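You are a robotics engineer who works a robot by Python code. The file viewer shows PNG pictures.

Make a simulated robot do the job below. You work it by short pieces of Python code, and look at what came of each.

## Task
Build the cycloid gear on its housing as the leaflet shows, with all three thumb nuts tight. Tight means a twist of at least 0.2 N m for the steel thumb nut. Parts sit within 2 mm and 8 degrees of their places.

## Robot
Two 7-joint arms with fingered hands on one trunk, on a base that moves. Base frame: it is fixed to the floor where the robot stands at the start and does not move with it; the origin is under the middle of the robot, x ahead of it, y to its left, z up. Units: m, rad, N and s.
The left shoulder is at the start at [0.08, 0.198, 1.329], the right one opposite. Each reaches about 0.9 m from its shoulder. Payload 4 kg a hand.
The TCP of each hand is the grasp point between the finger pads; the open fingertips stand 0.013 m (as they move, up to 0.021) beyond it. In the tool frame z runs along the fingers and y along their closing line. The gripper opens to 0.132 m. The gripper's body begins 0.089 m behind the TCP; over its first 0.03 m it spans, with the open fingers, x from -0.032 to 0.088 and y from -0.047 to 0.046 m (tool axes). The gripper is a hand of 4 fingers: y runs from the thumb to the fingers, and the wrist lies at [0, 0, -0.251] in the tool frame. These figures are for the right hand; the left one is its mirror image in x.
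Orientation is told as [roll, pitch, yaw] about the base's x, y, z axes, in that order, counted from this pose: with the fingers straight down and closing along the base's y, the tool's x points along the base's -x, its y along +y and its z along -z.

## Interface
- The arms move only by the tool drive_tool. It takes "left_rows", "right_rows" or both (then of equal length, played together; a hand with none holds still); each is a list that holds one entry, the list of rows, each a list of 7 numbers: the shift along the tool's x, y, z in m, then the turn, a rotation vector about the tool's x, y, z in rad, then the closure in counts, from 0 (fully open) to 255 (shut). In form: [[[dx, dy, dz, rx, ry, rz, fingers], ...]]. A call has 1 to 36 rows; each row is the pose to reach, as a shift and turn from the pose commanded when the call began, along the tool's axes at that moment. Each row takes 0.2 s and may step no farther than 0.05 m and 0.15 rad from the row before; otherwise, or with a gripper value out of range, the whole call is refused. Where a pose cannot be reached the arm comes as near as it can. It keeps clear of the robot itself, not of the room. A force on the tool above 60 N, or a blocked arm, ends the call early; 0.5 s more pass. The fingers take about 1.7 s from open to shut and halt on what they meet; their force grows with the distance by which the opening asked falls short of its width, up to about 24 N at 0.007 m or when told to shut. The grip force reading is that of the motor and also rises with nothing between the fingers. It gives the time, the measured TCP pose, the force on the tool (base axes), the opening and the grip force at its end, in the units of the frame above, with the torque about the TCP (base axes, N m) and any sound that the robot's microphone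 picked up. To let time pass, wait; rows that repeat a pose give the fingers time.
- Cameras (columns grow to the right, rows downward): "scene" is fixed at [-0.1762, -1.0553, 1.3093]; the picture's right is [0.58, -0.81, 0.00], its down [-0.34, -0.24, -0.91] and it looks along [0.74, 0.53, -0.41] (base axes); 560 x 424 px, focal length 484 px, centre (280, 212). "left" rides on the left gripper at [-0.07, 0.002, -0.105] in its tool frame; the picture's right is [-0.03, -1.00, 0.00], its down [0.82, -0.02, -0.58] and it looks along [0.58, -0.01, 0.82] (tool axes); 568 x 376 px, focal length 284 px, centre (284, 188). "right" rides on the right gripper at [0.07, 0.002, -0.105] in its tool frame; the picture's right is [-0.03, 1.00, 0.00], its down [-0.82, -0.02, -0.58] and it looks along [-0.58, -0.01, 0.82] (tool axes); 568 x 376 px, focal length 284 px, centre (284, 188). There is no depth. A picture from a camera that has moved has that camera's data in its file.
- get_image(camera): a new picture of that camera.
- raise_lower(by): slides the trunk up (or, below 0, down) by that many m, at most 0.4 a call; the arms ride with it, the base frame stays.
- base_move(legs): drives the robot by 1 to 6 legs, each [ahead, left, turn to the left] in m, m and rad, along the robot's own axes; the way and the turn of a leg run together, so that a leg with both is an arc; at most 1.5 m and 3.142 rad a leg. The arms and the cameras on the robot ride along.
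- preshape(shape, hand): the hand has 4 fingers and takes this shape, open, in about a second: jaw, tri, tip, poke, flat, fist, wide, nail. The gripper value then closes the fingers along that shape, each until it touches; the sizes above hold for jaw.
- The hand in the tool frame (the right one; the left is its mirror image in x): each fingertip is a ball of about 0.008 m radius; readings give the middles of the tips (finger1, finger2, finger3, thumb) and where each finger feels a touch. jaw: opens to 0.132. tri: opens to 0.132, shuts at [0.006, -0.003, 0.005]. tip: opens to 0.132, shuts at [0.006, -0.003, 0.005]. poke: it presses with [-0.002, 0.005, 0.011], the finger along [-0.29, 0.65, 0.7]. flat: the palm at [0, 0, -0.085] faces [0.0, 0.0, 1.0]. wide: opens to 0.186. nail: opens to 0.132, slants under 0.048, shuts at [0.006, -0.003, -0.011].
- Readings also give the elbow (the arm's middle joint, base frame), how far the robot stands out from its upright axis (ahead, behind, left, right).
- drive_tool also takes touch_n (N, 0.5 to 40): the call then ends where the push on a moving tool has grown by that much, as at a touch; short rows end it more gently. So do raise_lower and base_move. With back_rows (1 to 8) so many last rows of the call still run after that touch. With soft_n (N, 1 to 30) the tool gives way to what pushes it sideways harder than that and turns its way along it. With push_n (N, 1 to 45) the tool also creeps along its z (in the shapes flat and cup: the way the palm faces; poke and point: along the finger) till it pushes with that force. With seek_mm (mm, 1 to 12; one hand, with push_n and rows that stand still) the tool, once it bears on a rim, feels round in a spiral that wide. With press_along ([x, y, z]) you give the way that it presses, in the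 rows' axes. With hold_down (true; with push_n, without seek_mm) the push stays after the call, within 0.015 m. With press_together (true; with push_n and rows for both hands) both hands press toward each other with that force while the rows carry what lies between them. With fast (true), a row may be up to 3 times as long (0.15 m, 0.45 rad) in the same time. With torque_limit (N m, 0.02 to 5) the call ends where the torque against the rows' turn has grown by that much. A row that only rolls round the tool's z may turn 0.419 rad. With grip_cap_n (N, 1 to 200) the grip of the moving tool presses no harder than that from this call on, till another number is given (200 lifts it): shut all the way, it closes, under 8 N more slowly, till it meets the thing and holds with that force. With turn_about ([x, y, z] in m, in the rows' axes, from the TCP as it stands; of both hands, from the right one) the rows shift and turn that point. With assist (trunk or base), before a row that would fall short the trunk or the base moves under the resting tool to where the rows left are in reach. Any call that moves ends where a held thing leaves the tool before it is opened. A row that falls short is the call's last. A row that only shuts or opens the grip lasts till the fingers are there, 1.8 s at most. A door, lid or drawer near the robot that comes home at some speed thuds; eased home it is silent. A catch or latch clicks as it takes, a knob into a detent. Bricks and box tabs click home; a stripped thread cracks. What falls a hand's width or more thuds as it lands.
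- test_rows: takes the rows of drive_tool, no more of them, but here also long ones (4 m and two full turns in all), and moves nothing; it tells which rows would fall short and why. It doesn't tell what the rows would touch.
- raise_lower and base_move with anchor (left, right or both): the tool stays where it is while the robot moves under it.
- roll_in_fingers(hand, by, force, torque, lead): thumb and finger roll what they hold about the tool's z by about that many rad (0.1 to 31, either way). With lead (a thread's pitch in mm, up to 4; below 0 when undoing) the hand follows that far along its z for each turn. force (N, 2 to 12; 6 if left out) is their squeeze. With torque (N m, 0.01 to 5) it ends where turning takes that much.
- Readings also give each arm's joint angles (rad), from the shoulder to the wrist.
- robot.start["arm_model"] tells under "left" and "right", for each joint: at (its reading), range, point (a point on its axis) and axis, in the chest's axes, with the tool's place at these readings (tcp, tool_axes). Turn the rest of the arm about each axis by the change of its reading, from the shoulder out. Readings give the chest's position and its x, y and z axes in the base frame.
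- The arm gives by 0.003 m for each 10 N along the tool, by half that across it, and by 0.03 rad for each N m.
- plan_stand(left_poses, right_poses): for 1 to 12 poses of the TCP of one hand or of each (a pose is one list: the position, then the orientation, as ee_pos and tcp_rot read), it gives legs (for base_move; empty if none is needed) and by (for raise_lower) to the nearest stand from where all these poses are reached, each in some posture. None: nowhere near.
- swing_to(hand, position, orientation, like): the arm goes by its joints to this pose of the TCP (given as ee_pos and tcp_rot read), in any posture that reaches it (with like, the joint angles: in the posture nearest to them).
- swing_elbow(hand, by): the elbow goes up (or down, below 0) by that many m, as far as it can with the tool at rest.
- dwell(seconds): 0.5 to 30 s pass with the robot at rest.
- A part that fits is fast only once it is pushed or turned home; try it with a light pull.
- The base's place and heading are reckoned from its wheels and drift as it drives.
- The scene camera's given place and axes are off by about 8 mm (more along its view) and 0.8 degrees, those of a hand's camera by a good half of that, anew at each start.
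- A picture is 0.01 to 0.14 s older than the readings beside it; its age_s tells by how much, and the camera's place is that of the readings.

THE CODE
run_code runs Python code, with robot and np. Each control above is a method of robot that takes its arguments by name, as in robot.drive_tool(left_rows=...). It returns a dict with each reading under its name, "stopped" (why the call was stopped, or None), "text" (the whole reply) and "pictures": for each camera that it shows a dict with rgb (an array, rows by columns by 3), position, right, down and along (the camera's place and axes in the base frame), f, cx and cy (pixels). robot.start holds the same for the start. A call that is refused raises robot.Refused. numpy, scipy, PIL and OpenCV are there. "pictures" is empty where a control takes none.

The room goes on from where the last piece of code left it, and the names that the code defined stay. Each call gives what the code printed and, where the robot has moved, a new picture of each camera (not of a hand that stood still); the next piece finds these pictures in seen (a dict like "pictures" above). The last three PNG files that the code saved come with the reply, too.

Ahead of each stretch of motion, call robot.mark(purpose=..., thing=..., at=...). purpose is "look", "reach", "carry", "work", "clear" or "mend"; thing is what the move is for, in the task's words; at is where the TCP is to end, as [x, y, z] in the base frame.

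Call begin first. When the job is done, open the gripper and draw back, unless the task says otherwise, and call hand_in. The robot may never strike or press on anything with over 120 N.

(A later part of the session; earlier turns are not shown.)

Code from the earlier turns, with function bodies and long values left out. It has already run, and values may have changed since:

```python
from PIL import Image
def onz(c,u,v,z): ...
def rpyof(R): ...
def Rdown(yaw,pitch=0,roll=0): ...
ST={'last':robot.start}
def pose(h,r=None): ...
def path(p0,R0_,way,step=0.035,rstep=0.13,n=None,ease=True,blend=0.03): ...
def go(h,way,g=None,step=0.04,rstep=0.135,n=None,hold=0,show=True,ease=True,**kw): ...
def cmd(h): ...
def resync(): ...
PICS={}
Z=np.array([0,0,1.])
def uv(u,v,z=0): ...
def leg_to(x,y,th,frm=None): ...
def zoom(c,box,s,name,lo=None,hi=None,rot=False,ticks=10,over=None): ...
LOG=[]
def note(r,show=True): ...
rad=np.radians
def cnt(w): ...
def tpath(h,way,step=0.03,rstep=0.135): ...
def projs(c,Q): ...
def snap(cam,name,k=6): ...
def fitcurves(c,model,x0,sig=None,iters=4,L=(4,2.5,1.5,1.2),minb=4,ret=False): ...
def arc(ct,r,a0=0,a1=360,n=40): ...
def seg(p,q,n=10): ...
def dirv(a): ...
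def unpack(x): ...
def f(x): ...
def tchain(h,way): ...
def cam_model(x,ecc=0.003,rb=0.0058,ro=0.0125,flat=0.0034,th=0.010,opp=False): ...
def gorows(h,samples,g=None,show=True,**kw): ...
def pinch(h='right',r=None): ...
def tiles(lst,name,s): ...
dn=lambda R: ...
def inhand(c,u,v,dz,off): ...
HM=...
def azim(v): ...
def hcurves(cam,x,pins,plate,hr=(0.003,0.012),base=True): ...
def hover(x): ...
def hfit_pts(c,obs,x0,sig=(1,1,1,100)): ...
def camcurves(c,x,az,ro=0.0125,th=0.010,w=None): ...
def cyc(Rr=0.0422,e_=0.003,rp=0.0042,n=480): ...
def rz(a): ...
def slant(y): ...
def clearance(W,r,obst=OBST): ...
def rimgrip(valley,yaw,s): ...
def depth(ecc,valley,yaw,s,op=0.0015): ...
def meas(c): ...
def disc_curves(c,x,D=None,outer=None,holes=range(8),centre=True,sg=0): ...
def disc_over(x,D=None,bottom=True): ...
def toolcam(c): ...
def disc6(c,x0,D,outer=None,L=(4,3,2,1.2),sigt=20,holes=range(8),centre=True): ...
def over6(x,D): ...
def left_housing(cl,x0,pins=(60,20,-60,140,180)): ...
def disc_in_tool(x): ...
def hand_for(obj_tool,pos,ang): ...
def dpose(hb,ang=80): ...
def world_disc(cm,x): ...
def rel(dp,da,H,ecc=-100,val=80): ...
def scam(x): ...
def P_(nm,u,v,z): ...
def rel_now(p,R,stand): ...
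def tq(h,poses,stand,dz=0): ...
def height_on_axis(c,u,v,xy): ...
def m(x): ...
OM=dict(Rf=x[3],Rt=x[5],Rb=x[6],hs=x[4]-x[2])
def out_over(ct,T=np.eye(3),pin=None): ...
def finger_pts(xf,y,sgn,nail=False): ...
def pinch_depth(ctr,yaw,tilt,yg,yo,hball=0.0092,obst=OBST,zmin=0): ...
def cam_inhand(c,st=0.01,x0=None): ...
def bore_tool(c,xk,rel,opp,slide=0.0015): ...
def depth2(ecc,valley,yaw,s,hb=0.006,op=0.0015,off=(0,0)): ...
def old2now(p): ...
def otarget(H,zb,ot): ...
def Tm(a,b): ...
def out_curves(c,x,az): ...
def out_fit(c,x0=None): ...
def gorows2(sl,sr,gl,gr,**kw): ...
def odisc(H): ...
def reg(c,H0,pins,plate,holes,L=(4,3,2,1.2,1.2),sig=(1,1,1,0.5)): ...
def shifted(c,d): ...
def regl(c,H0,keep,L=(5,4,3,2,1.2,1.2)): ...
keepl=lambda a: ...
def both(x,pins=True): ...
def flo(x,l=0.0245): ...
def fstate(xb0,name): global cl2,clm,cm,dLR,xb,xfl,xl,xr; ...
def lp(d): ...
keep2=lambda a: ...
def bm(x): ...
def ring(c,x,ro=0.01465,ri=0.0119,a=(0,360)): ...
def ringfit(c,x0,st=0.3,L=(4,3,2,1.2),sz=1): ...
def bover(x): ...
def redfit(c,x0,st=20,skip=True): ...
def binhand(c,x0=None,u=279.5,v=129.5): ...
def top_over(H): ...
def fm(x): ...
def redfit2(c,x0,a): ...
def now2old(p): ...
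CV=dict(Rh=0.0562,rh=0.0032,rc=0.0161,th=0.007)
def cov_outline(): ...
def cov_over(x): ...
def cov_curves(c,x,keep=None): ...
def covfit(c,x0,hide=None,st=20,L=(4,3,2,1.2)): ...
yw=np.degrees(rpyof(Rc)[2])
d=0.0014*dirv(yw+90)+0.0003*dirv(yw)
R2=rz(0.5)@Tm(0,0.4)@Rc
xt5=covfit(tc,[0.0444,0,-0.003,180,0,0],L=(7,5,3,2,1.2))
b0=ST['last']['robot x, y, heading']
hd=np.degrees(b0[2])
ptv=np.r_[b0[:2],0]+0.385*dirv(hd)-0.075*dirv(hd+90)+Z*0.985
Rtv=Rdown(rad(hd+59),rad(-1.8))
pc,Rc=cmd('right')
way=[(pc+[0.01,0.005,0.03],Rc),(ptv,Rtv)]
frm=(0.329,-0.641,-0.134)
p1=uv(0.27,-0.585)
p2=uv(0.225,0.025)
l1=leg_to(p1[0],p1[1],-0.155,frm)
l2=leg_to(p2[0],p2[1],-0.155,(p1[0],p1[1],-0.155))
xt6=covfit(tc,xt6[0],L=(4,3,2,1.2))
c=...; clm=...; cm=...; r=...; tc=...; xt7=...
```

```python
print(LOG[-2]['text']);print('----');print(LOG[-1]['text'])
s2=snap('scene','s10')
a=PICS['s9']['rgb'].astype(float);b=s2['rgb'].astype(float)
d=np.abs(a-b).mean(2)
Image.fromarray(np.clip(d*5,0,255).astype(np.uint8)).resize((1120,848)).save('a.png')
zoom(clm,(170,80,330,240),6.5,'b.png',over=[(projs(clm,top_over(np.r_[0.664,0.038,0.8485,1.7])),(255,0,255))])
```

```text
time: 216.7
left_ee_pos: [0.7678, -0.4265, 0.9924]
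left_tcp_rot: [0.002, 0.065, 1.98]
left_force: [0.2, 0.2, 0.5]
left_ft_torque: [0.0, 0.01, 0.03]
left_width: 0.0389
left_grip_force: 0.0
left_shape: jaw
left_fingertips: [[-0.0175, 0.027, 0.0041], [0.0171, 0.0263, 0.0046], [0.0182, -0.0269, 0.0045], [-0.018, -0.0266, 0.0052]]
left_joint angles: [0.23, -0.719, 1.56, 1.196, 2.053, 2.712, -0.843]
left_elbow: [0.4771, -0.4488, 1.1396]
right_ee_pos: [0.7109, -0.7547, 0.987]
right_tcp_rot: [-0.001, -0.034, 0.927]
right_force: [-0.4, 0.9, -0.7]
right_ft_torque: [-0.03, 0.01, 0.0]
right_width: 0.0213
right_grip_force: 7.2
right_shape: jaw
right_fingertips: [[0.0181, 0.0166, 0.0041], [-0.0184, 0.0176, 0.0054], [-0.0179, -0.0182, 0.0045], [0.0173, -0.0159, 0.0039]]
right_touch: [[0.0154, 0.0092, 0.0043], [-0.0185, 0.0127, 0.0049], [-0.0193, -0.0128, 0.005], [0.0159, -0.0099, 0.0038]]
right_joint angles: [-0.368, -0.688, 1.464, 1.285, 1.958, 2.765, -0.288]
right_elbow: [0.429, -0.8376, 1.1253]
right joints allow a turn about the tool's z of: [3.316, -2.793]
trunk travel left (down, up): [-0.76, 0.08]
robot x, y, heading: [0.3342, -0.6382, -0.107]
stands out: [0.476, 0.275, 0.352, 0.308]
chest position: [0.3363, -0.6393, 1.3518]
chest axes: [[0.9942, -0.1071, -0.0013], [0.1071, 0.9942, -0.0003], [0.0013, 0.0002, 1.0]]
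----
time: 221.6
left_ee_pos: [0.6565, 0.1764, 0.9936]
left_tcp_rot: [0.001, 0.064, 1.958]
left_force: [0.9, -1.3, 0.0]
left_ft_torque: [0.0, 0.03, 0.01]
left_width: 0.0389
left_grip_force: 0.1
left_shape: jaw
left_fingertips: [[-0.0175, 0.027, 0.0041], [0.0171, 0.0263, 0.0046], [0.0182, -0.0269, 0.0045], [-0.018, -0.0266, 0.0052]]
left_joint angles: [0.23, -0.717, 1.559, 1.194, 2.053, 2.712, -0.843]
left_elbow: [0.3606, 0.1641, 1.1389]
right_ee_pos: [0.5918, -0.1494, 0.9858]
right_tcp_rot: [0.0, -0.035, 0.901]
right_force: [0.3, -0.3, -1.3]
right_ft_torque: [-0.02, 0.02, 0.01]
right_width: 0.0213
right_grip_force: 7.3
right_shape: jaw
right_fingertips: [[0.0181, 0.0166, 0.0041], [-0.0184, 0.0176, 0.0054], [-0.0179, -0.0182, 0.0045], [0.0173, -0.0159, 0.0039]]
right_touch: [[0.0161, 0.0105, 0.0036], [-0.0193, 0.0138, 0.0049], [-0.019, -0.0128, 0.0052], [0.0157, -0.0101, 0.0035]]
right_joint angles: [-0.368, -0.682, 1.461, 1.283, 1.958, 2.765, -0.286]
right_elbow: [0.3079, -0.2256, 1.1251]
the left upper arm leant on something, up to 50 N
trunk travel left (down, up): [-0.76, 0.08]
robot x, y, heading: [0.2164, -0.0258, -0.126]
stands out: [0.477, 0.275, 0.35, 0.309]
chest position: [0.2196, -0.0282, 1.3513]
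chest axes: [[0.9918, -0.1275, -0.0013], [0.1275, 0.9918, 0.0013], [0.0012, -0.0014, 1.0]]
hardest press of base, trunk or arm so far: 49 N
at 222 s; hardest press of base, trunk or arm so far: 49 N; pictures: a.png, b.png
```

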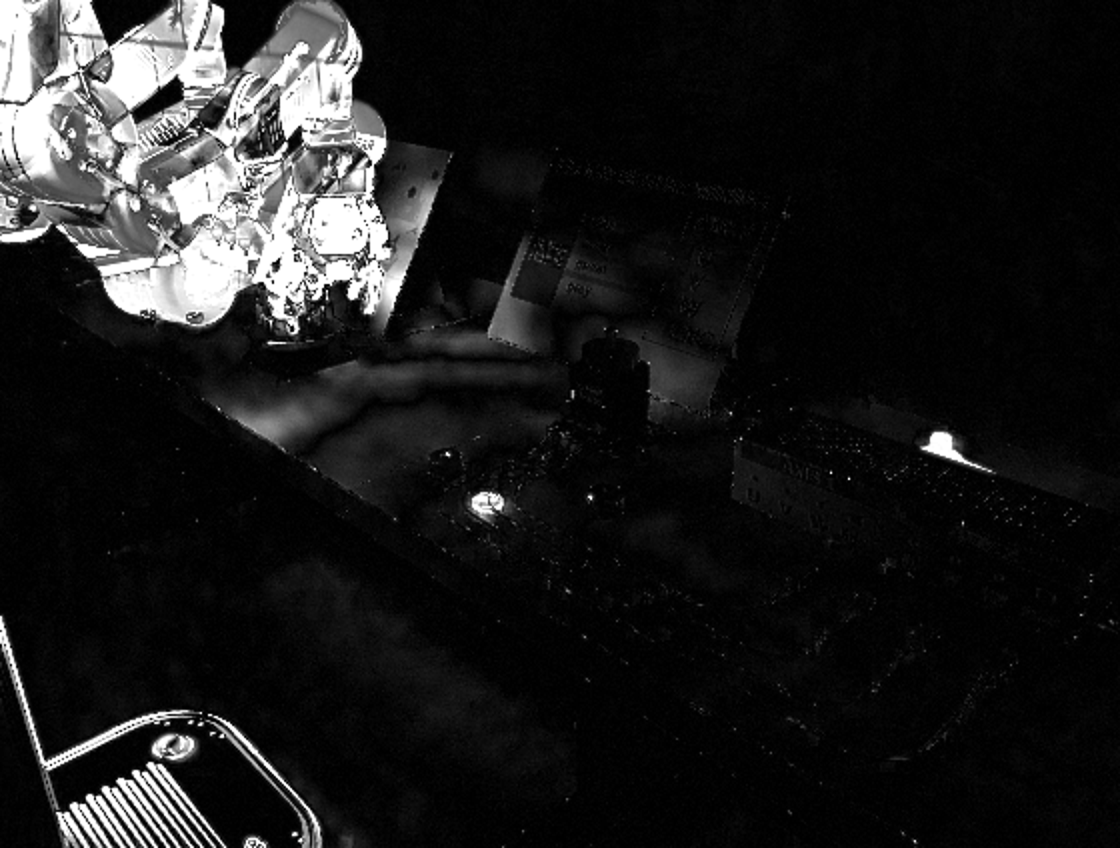

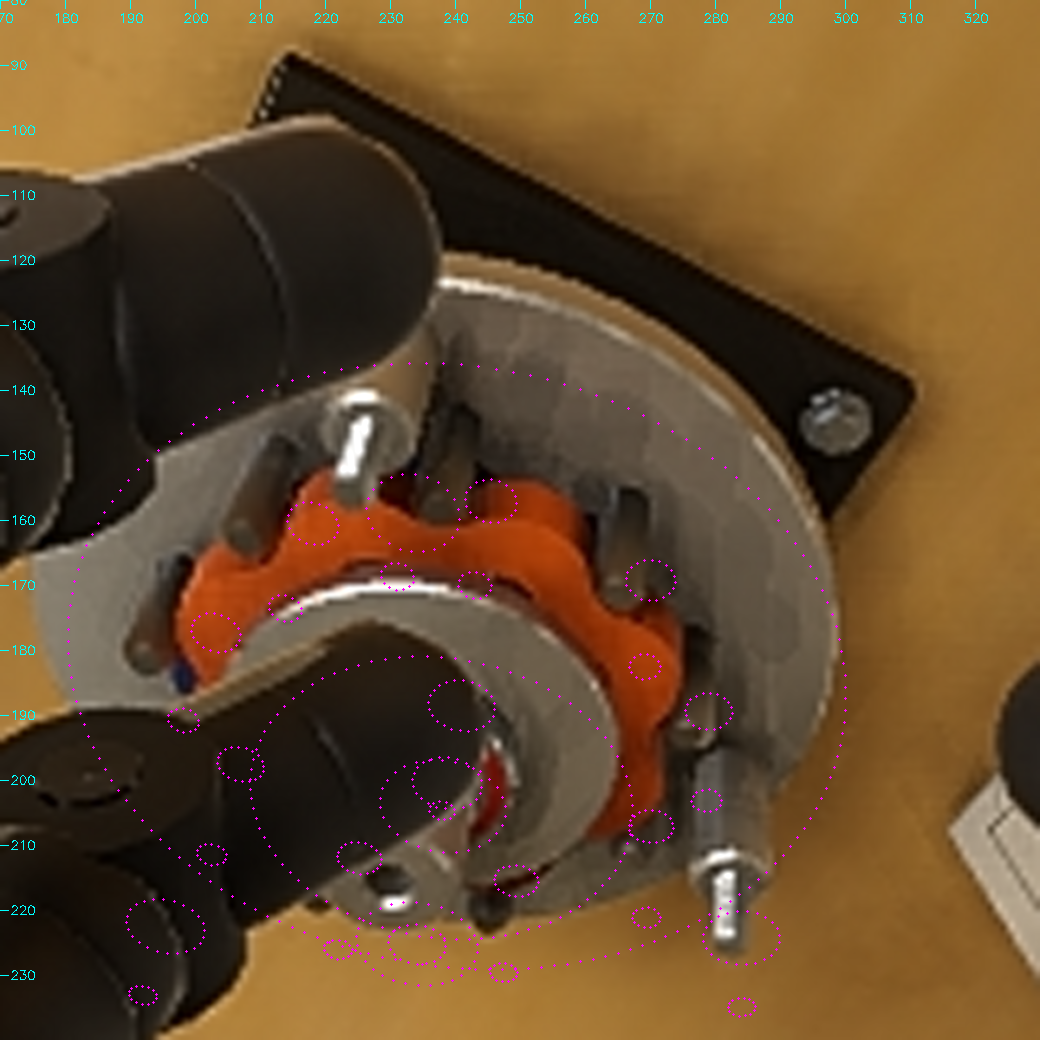

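```python
obs=[('stud',110,224.3,155.5),('stud',-10,282.8,224.8),('pin',140,207.7,162.8),('pin',180,192.3,181),('pin',100,238,158),('pin',60,265.5,171.5),('pin',20,276.5,192),('pin',-60,245,221.5)]
x=hfit_pts(clm,obs,np.r_[0.655,0.052,0.8485,3.0]);print(x)
HL2=x[0]
zoom(clm,(170,80,330,240),6.5,'b.png',over=[(projs(clm,top_over(HL2)),(255,0,255))])
zoom(cm,(270,150,400,300),7,'a.png',over=[(projs(cm,top_over(HL2+[0,0.001,0.0012,0])),(255,0,255))])
print(onz(clm,313.5,38,0.811))
```

```text
(array([0.6563, 0.05  , 0.8494, 3.3277]), array([ 0. ,  0. , -0.2,  0.6,  0.1, -0.3,  0.4,  0.2, -0.3, -0. , -0.1, -0.8, -0.3,  0.5,  0.3, -0.2]))
[0.6753 0.1991 0.811 ]
at 222 s; hardest press of base, trunk or arm so far: 49 N; pictures: b.png, a.png
```

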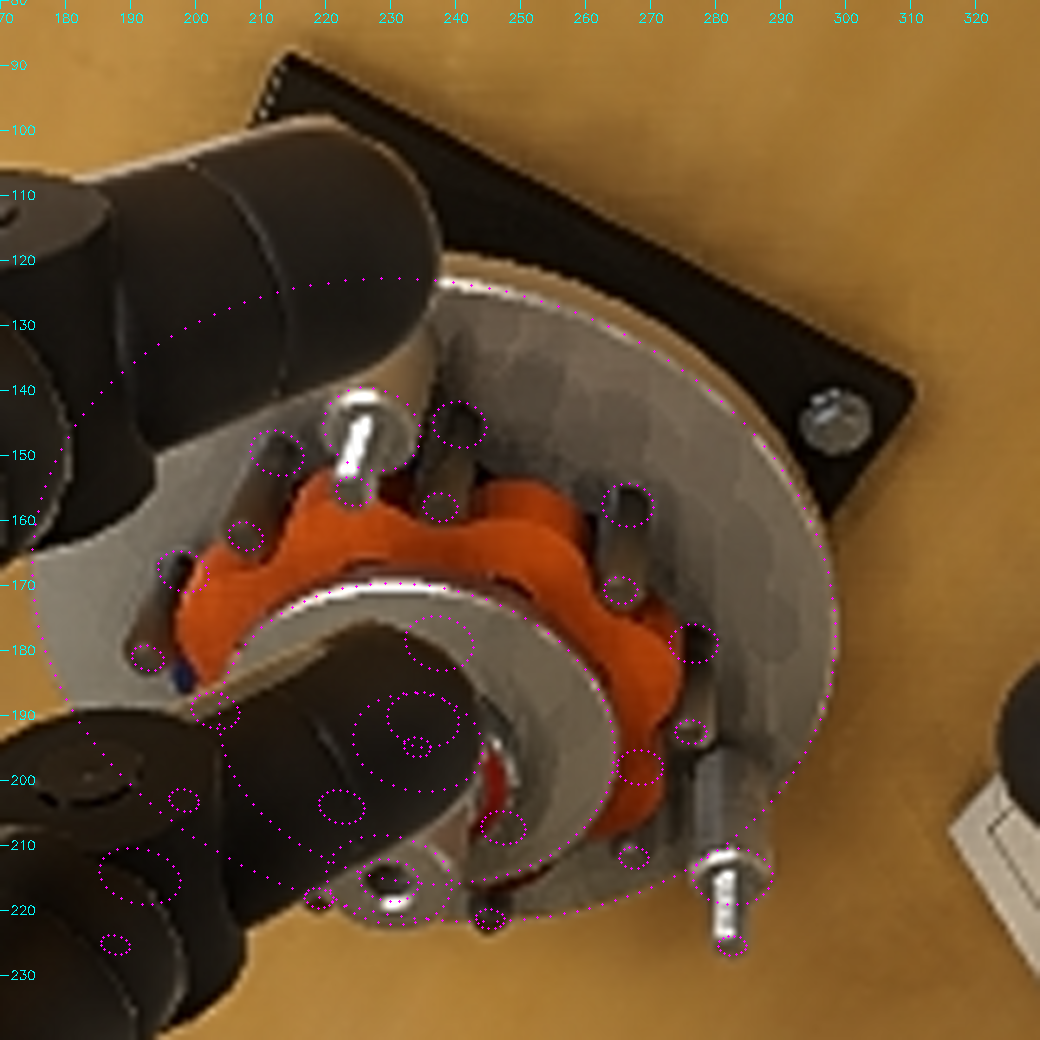

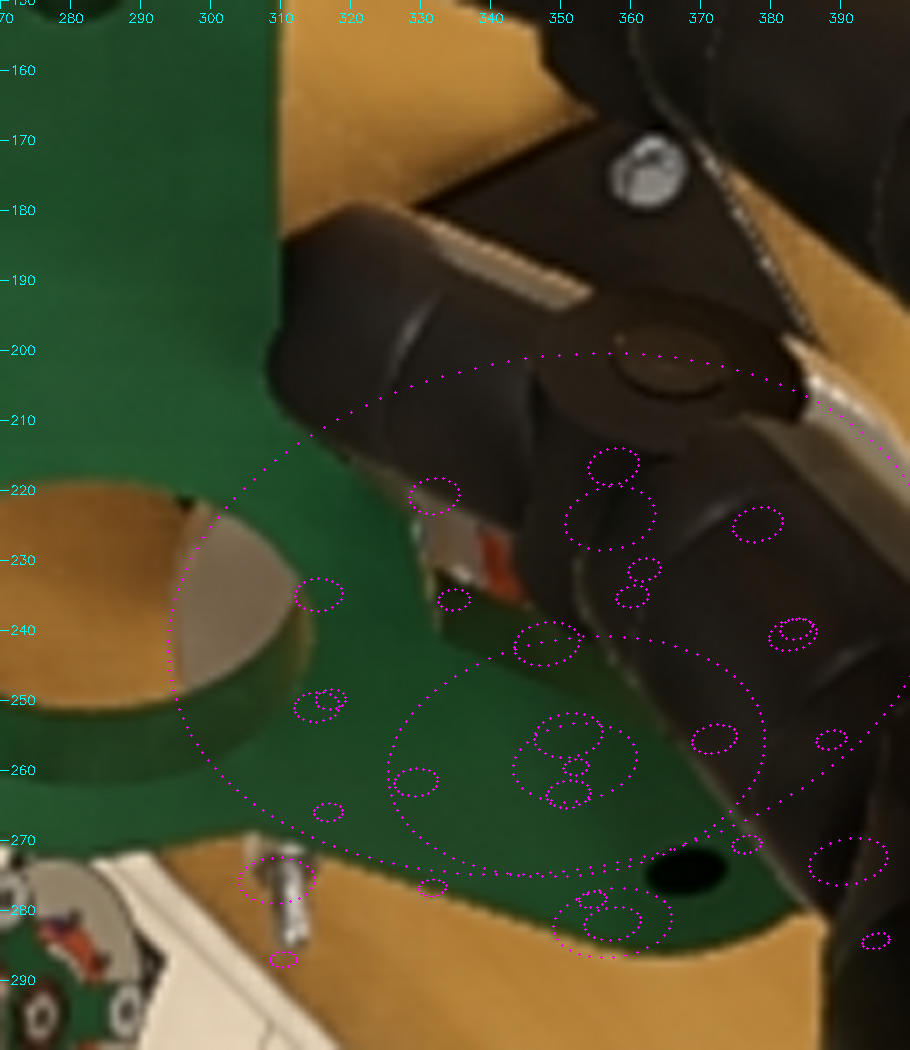

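```python
Hn=np.array([0.6547,0.0498,0.850,3.3]);TH_C=0.0065
ot=disc_in_tool(xt7[0])
def ctarget(H,zb,ot): return hand_for(ot,H[:3]+Z*(zb+TH_C),H[3]-130)
pt_,Rt=ctarget(Hn,0.048,ot);print(pt_,np.degrees(rpyof(Rt)))
way=[(np.r_[pt_[:2]+[-0.003,-0.012],0.94],Rt),(np.r_[pt_[:2],0.925],Rt),(pt_,Rt)]
print(tpath('right',way,0.025))
p0,R0_=cmd('right')
sm=path(p0,R0_,way,0.025,0.12)
for p,R in sm:
    ct=p+R@ot[0];print(np.round(p,3),round(np.hypot(*(ct-Hn[:3])[:2]),4),round(ct[2]-TH_C-Hn[2],4))
```

```text
[0.6278 0.0136 0.9052] [ 0.1797 -1.4379 53.9742]
(10, 'every row is in reach')
[ 0.594 -0.138  0.982] 0.1559 0.1255
[ 0.599 -0.117  0.976] 0.1345 0.1191
[ 0.603 -0.096  0.97 ] 0.113 0.1127
[ 0.608 -0.075  0.963] 0.0915 0.1063
[ 0.613 -0.054  0.957] 0.0701 0.0999
[ 0.617 -0.034  0.951] 0.0486 0.0936
[ 0.622 -0.013  0.944] 0.0275 0.0867
[0.625 0.004 0.933] 0.01 0.0755
[0.628 0.014 0.915] 0.0 0.058
[0.628 0.014 0.905] 0.0 0.048
at 222 s; hardest press of base, trunk or arm so far: 49 N; pictures: scene
```

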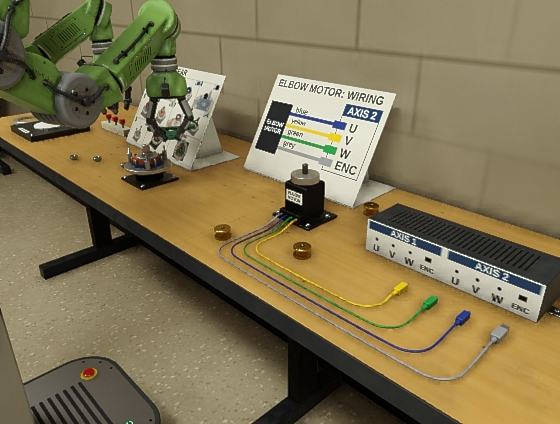

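```python
pt_,Rt=ctarget(Hn,0.061,ot)
way=[(np.r_[pt_[:2]+[-0.003,-0.012],0.94],Rt),(pt_,Rt)]
robot.mark(purpose='carry',thing='green cover',at=list(ctarget(Hn,0.030,ot)[0]))
r=go('right',way,step=0.025,hold=1)
if 'leant' in r['text']: print('LEANT')
c=snap('right','w1');tc=toolcam(c);cm=meas(c);xt8=covfit(tc,xt7[0],L=(4,3,2,1.2));print(xt8)
cl=snap('left','w1l');clm=meas(cl)
zoom(cm,(130,40,440,300),3.6,'a.png',over=[(projs(cm,top_over(Hn)),(255,0,255))])
zoom(cm,(130,40,440,300),3.6,'c.png')
zoom(clm,(160,110,320,270),6.5,'b.png',over=[(projs(clm,top_over(HL2)),(255,0,255))])
```

```text
t 224.8 stopped None base [0.2165, -0.0257, -0.126]
  left [0.6556 0.1781 0.9919] [0.001 0.065 1.958] F [0.1, -0.4, -0.1] T [0.02, 0.01, -0.02] w 0.0389 g 0.0
  right [0.6277 0.0127 0.9182] [ 0.006 -0.025  0.938] F [-0.2, -0.3, -0.6] T [-0.04, 0.03, 0.01] w 0.0216 g 6.6
(array([  0.0452,  -0.0009,  -0.0016, 179.3664,   0.909 ,   1.3674]), 0.1932039077360191, 144)
at 225 s; hardest press of base, trunk or arm so far: 49 N; pictures: scene, right, a.png, c.png, b.png
```

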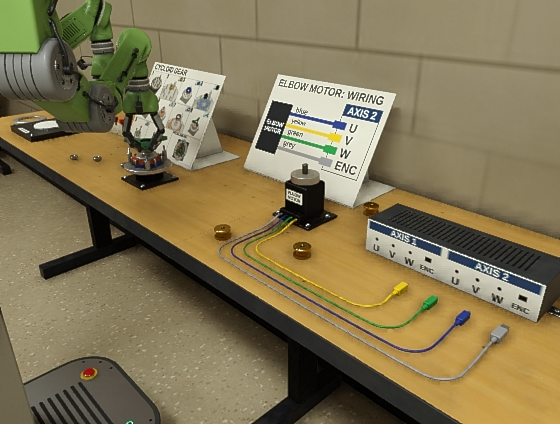

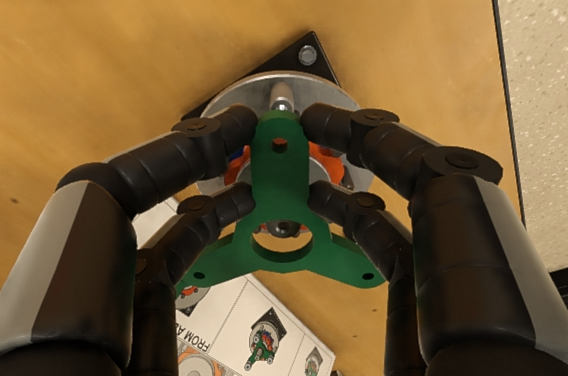

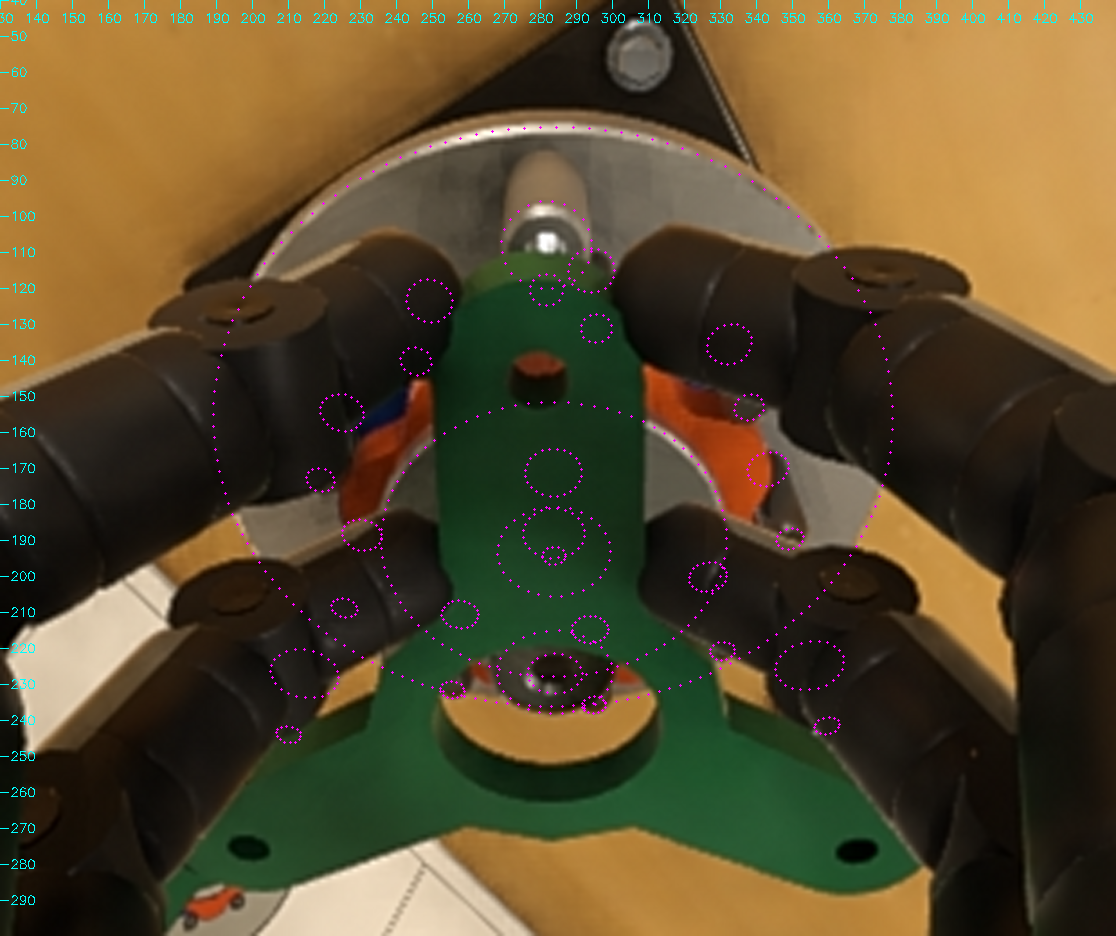

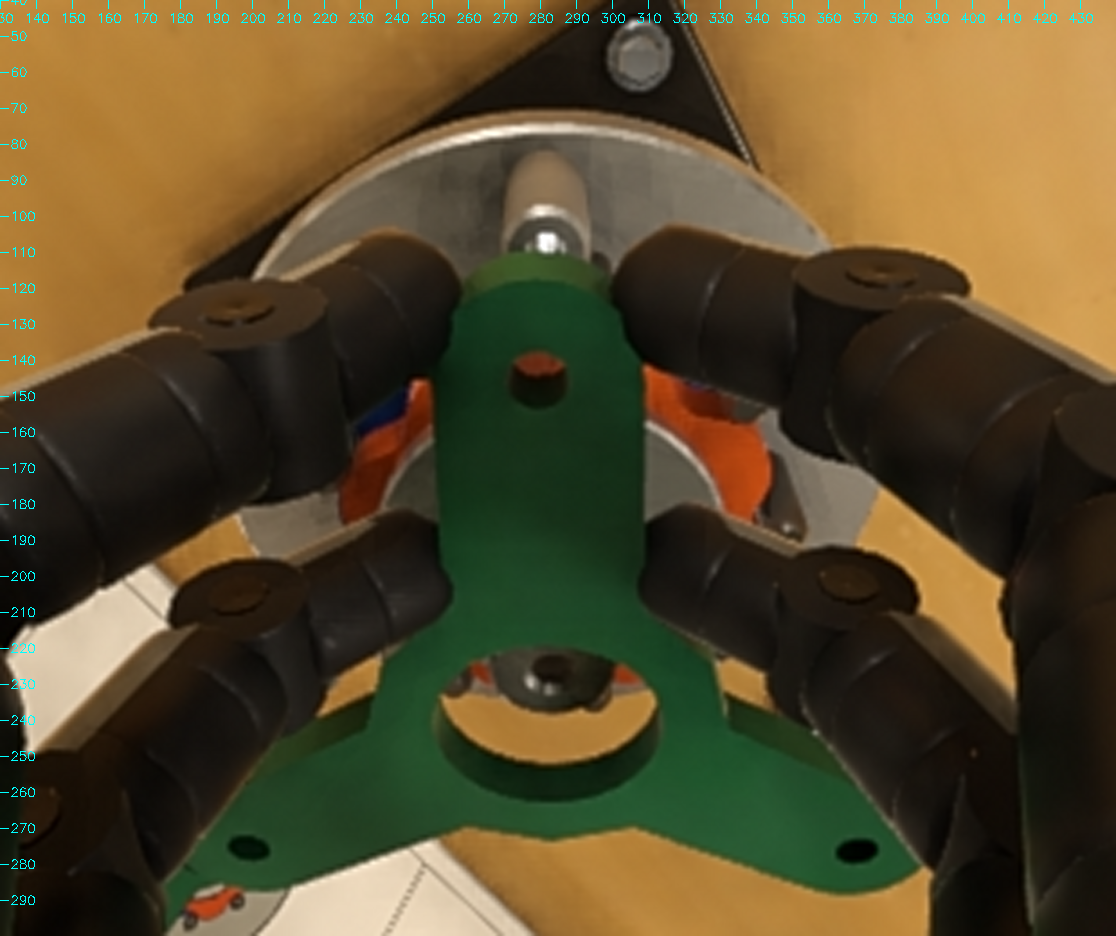

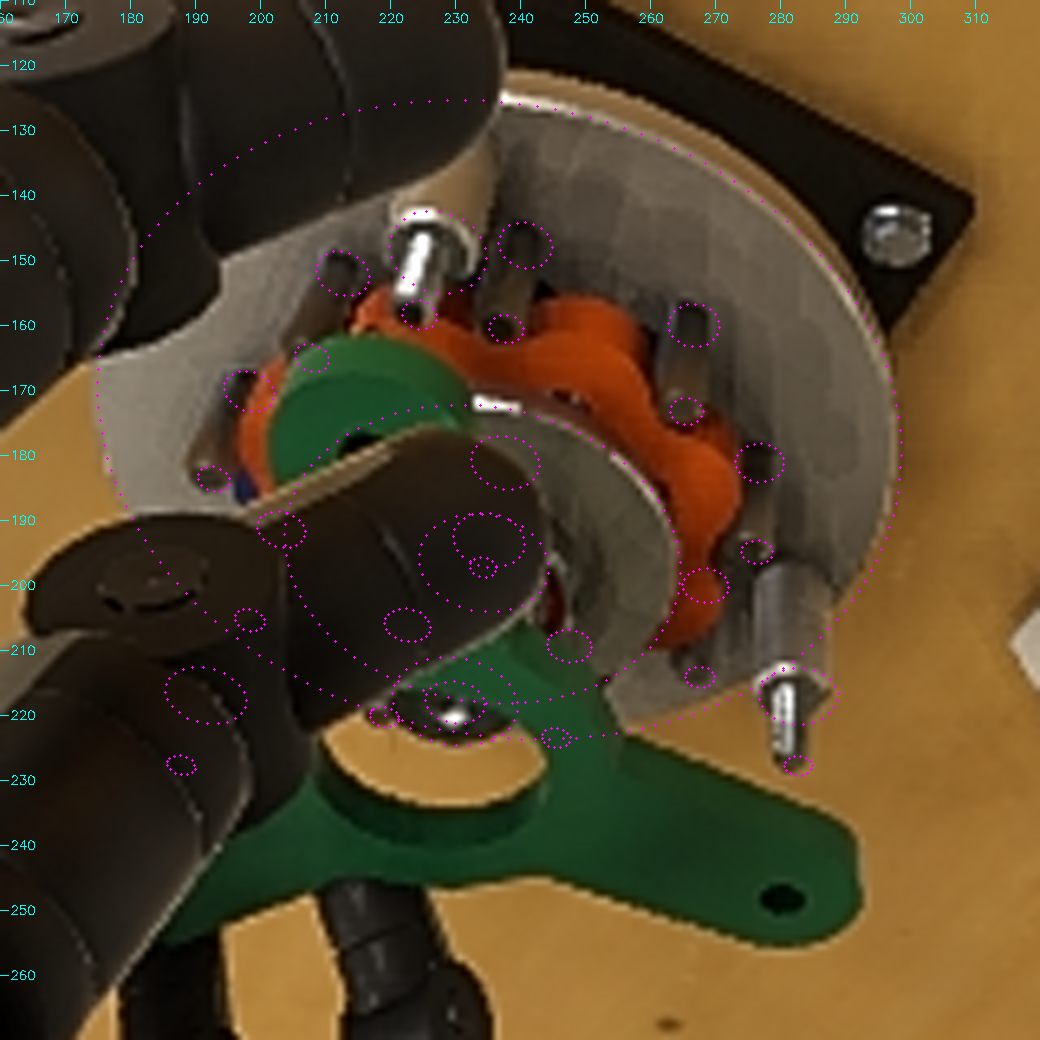

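```python
def rfit(cm,H0,hide):
    def full(x):
        ct=np.array(x[:3]);q=ct+HM['Rpost']*dirv(x[3]-130)
        out=[(cm,*arc(ct-Z*0.0008,0.066,x[3]-130-50,x[3]-130+50,50),0),(cm,*arc(ct,HM['Rplate']+0.0002,x[3]-130+95,x[3]-130+125,16),0),(cm,*arc(ct,HM['Rplate']+0.0002,x[3]-130-125,x[3]-130-95,16),0)]
        for s in (1,-1):
            e_=q+s*0.0065*dirv(x[3]-40);out.append((cm,*seg(e_+Z*0.006,e_+Z*0.022,10),0))
        out.append((cm,*arc(ct+Z*0.0547,0.01,x[3]+50-60,x[3]+50+60,16),0))
        return out
    ks=[~hide(projs(cm,m[1])) for m in full(H0)]
    return fitcurves(cm,lambda x:[(m[0],m[1][k],m[2][k],m[3]) for m,k in zip(full(x),ks) if k.sum()>1],H0,[1,1,0.002,0.5],L=(2.5,2,1.2),iters=3,minb=3,ret=True)
hide=lambda a:((a[:,1]>112)&(a[:,1]<183))|((a[:,1]>192)&(a[:,1]<221))|((a[:,1]>221)&(abs(a[:,0]-283)>28))
xr_=rfit(cm,Hn,hide);print(xr_[:3])
obs=[('stud',110,223.7,158.2),('stud',-10,281.6,227.3),('pin',100,237.3,160),('pin',60,265,172.8),('pin',20,275.8,194.3),('pin',180,191.8,183)]
xl_=hfit_pts(clm,obs,HL2);print(xl_)
dp,da,tl=world_disc(cm,xt8[0]);print(dp,da,tl)
Hq=xr_[0];print('to go',(Hq[:3]-dp)*1000,'turn',Hq[3]-130-da)
cl2=shifted(clm,Hq[:3]-xl_[0][:3])
p,R=cm['tcp'];t_,M_=disc_in_tool(xt8[0]);Wc=(cov_outline()@M_.T+t_)@R.T+p
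zoom(clm,(160,140,320,270),6.5,'b.png',over=[(projs(cl2,Wc),(255,255,0)),(projs(clm,hover(xl_[0])),(255,0,255))])
zoom(cm,(170,60,400,250),4.8,'a.png',over=[(projs(cm,top_over(Hq)),(255,0,255))])
```

```text
(array([0.6548, 0.0497, 0.85  , 3.1332]), 0.3847172579152802, 92)
(array([0.6554, 0.05  , 0.8491, 3.0961]), array([ 0.1, -0.4,  0.2,  0.1, -0.2,  0.1, -0.2,  0. , -0.2,  0.2,  0.2,  0. ]))
[0.6551 0.0486 0.9177] -126.87097630833235 [ 0.9717 -0.7929]
to go [ -0.3269   1.0178 -67.7169] turn 0.004151415922891033
at 225 s; hardest press of base, trunk or arm so far: 49 N; pictures: b.png, a.png
```

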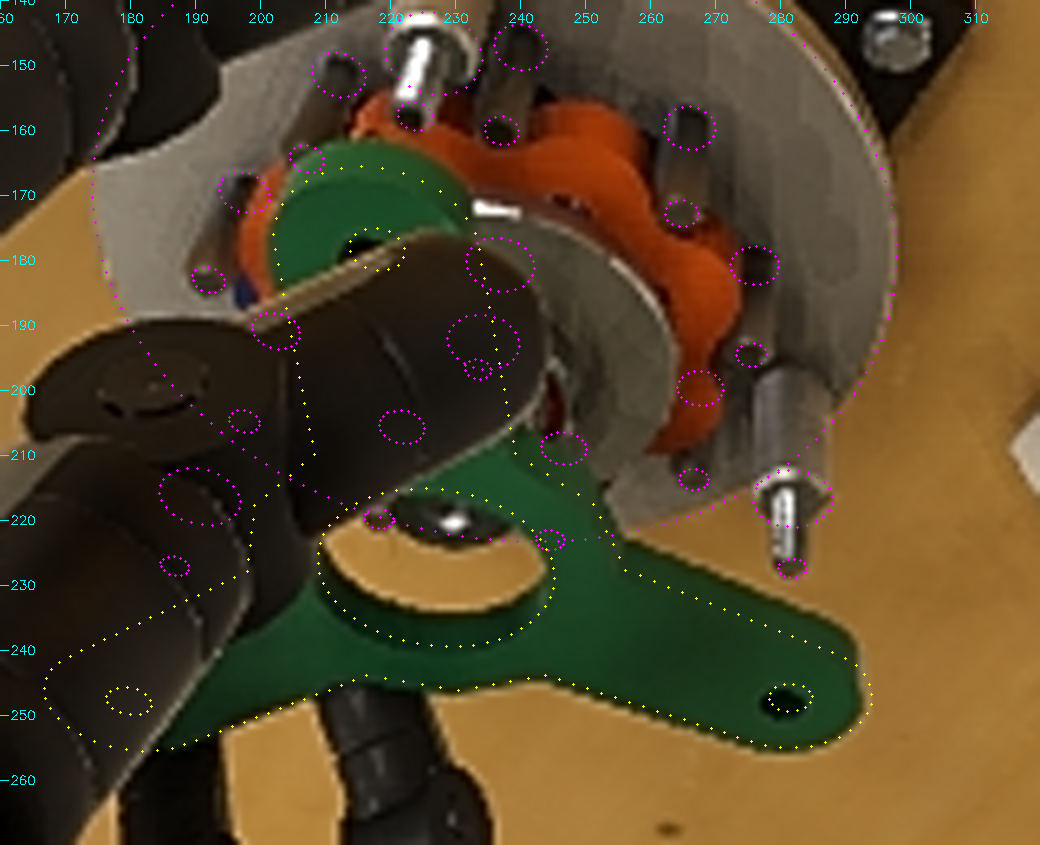

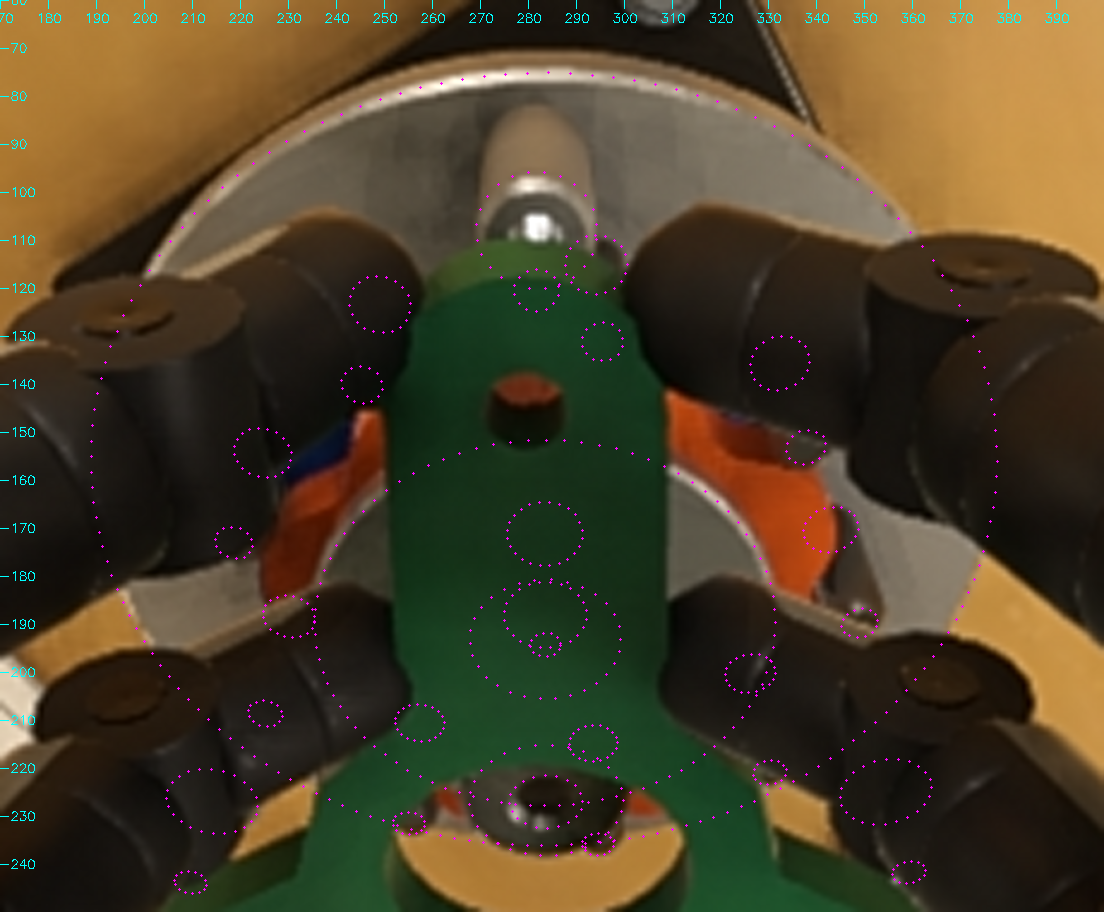

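```python
pc,Rc=cmd('right');T_=Tm(-1.1,-1.0)
piv=dp+(pc-pose('right')[0])
def rp(d,T=T_): return (piv+np.array(d)+T@(pc-piv),T@Rc)
o=np.array([-0.0003,0.0009,0])
r=gorows('right',[rp(o-Z*0.005),rp(o-Z*0.011),rp(o-Z*0.015),rp(o-Z*0.017)],touch_n=3.5)
def wstate(name):
    global c,tc,cm,xt8,clm,xl_,dp,da,tl,cl2,xr_,Hq,xcl
    c=snap('right',name);tc=toolcam(c);cm=meas(c);xt8=covfit(tc,xt8[0],L=(4,3,2,1.2));print(xt8)
    clm=meas(snap('left',name+'l'))
    dp,da,tl=world_disc(cm,xt8[0]);print('by readings: to go',(Hq[:3]-dp)*1000,'turn',Hq[3]-130-da,'tilt',tl)
    cl2=shifted(clm,Hq[:3]-xl_[0][:3])
    p,R=cm['tcp'];t_,M_=disc_in_tool(xt8[0]);Wc=(cov_outline()@M_.T+t_)@R.T+p
    zoom(clm,(180,130,310,255),8,'b.png',over=[(projs(cl2,Wc),(255,255,0)),(projs(clm,hover(xl_[0])),(255,0,255))])
    zoom(cm,(170,60,400,295),4.6,'a.png',over=[(projs(cm,top_over(Hq)),(255,0,255))])
wstate('w2')
```

```text
t 226.2 stopped None base [0.2165, -0.0257, -0.126]
  left [0.6556 0.1781 0.9919] [0.001 0.065 1.958] F [-0.4, -0.5, 0.7] T [0.0, 0.03, 0.01] w 0.0389 g 0.1
  right [0.6276 0.0144 0.9011] [-0.024 -0.014  0.94 ] F [0.2, 0.1, -1.0] T [-0.05, 0.04, 0.03] w 0.0216 g 7.1
  > hardest press of base, trunk or arm so far: 49 N
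(array([  0.0452,  -0.0009,  -0.0014, 179.2431,   1.0518,   1.4504]), 0.1758372565846376, 144)
by readings: to go [ -0.2703  -0.6953 -50.3013] turn 0.05356267047943675 tilt [0.1215 0.714 ]
at 226 s; hardest press of base, trunk or arm so far: 49 N; pictures: scene, right, b.png, a.png
```

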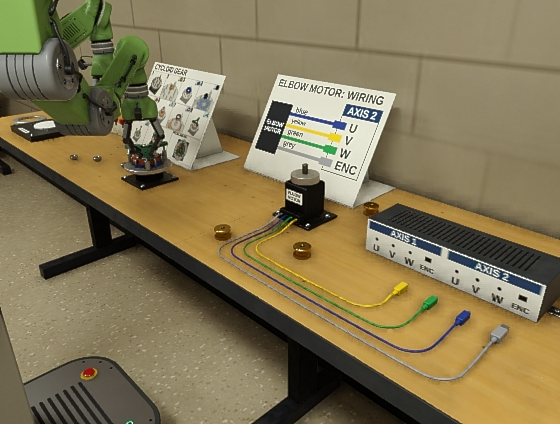

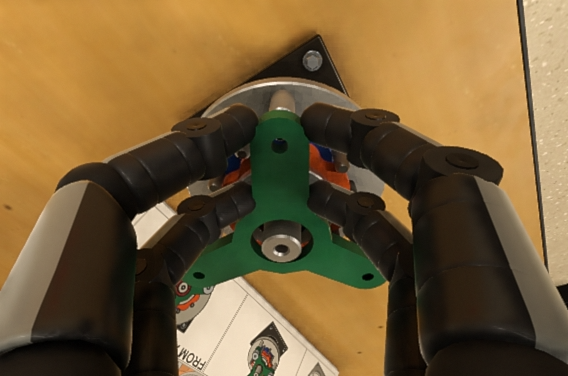

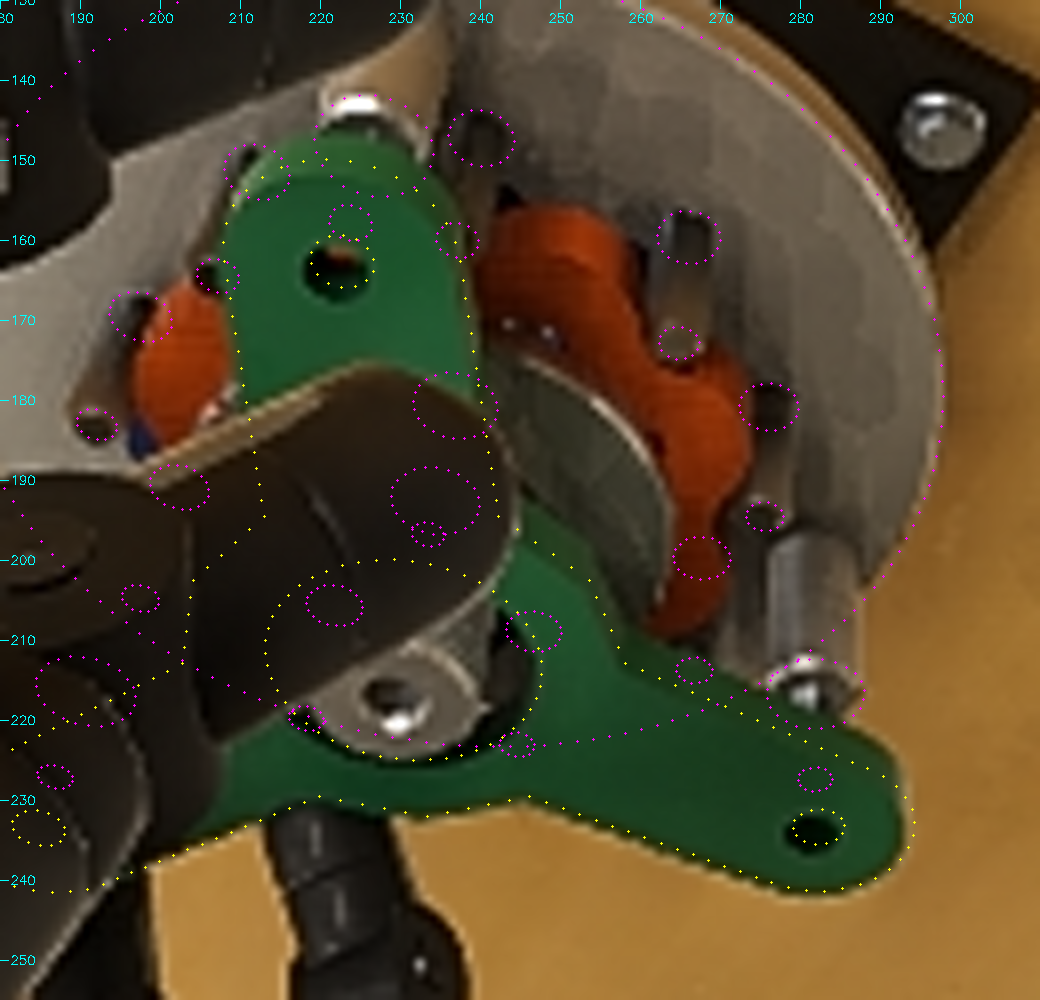

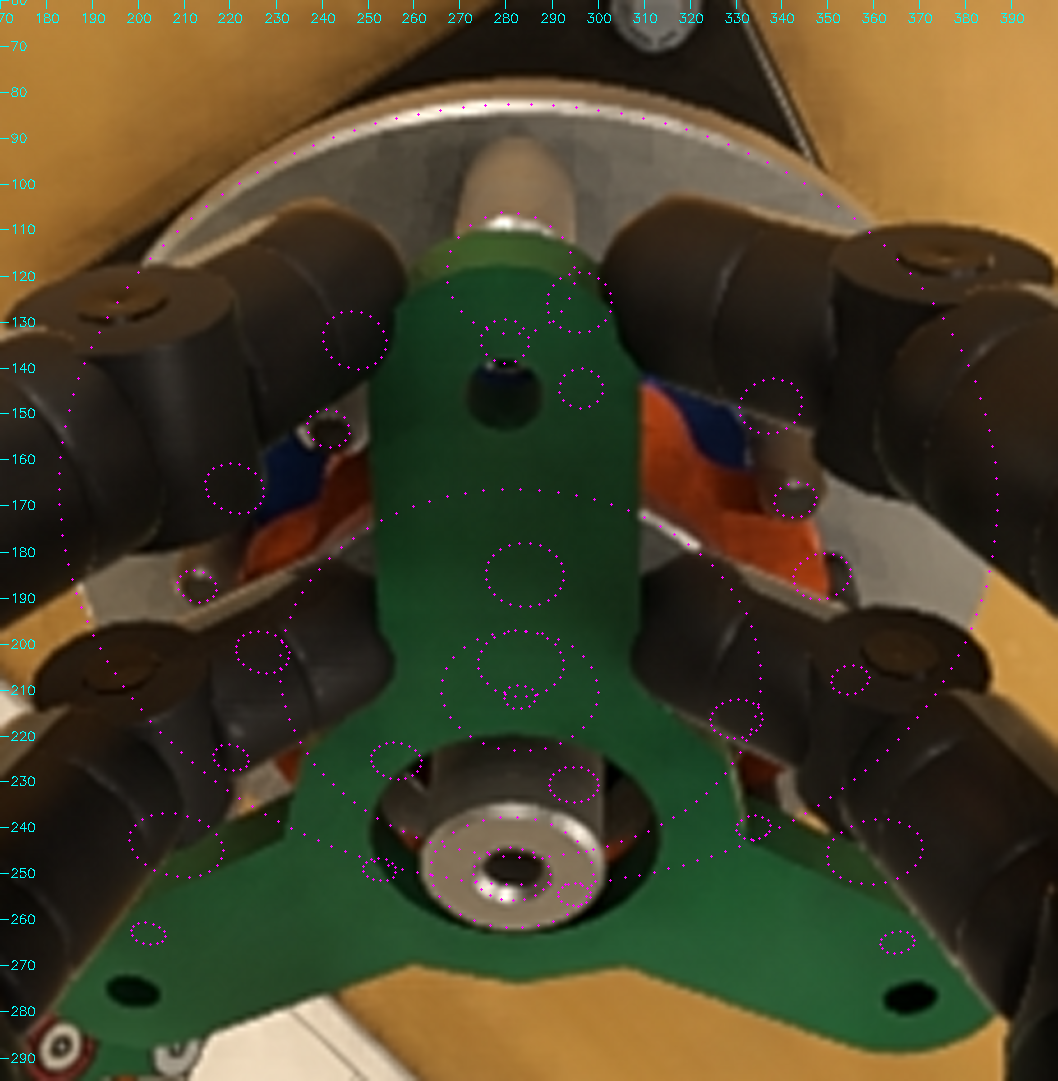

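```python
def rfull(x):
    ct=np.array(x[:3]);q=ct+HM['Rpost']*dirv(x[3]-130)
    out=[(cm,*arc(ct-Z*0.0008,0.066,x[3]-130-42,x[3]-130+42,40),0)]
    for s in (1,-1):
        e_=q+s*0.0065*dirv(x[3]-40);out.append((cm,*seg(e_+Z*0.008,e_+Z*0.020,10),0))
    out+=[(cm,*arc(ct+Z*0.0558,OM['Rt'],x[3]-130-70,x[3]-130+70,16),0),(cm,*arc(ct+Z*0.0553,0.0095,x[3]+50-70,x[3]+50+70,16),0)]
    return out
xr_=fitcurves(cm,rfull,Hq,[1,1,0.002,0.5],L=(2,1.5,1.2),iters=3,minb=3);print(xr_)
xp=hfit_pts(cm,[('pin',-100,241.2,153.6),('pin',-60,213,187),('pin',180,342.8,168.3)],Hq,sig=(1,1,0.0005,0.3));print(xp)
H2_=xr_[0].copy();H2_[3]=3.1
cl2=shifted(clm,H2_[:3]-xl_[0][:3])
def cboth(x):
    M=Tm(x[4],x[5])@rz(x[3]);ct=np.array(x[:3]);out=cov_curves(cm,x)
    cs=[arc(rz(120*k)@np.array([CV['Rh'],0,0]),CV['rh'],0,360,24) for k in (1,2)]
    for k,s in ((1,-1),(2,1),(2,-1)):
        Q,T=seg(np.array([0.03 if k==1 else 0.046,s*0.0125,0]),np.array([0.056,s*0.012,0]),14);cs.append((Q@rz(120*k).T,T@rz(120*k).T))
    return out+[(cl2,ct+Q@M.T,T@M.T,0) for Q,T in cs]
x0=np.r_[dp,da,-tl[1],tl[0]]
xj=fitcurves(cm,cboth,x0,[1,1,1,50,20,20],L=(2,1.5,1.2),iters=3,minb=2);print(x0,xj)
for nm,x in (('right only',x0),('joint',xj[0])):
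    M=Tm(x[4],x[5])@rz(x[3])
    print(nm,[np.round((H2_[:3]+HM['Rpost']*dirv(H2_[3]-130+120*k)+Z*HM['hstud']-(x[:3]+M@(rz(120*k)@np.array([CV['Rh'],0,-TH_C]))))*1000,2) for k in range(3)])
zoom(clm,(180,130,310,255),8,'b.png',over=[(projs(cl2,cov_over(xj[0])),(255,255,0))])
```

```text
(array([0.6547, 0.0497, 0.8504, 3.0823]), 0.15409310442207952, 86)
(array([0.6548, 0.0497, 0.85  , 3.1676]), array([ 0.1, -0.6, -0.2,  0.4,  0. ,  0.3]))
[   0.6551    0.0504    0.9003 -126.9204   -0.714     0.1215] (array([   0.6546,    0.0496,    0.9013, -127.0859,   -1.1527,    0.3094]), 0.23883604969039507, 234)
right only [array([-0.37, -0.64, -2.33]), array([-0.39, -0.6 , -1.66]), array([-0.41, -0.63, -1.1 ])]
joint [array([ 0.27,  0.06, -3.73]), array([ 0.15,  0.37, -2.49]), array([-0.04,  0.12, -1.73])]
at 226 s; hardest press of base, trunk or arm so far: 49 N; pictures: b.png
```

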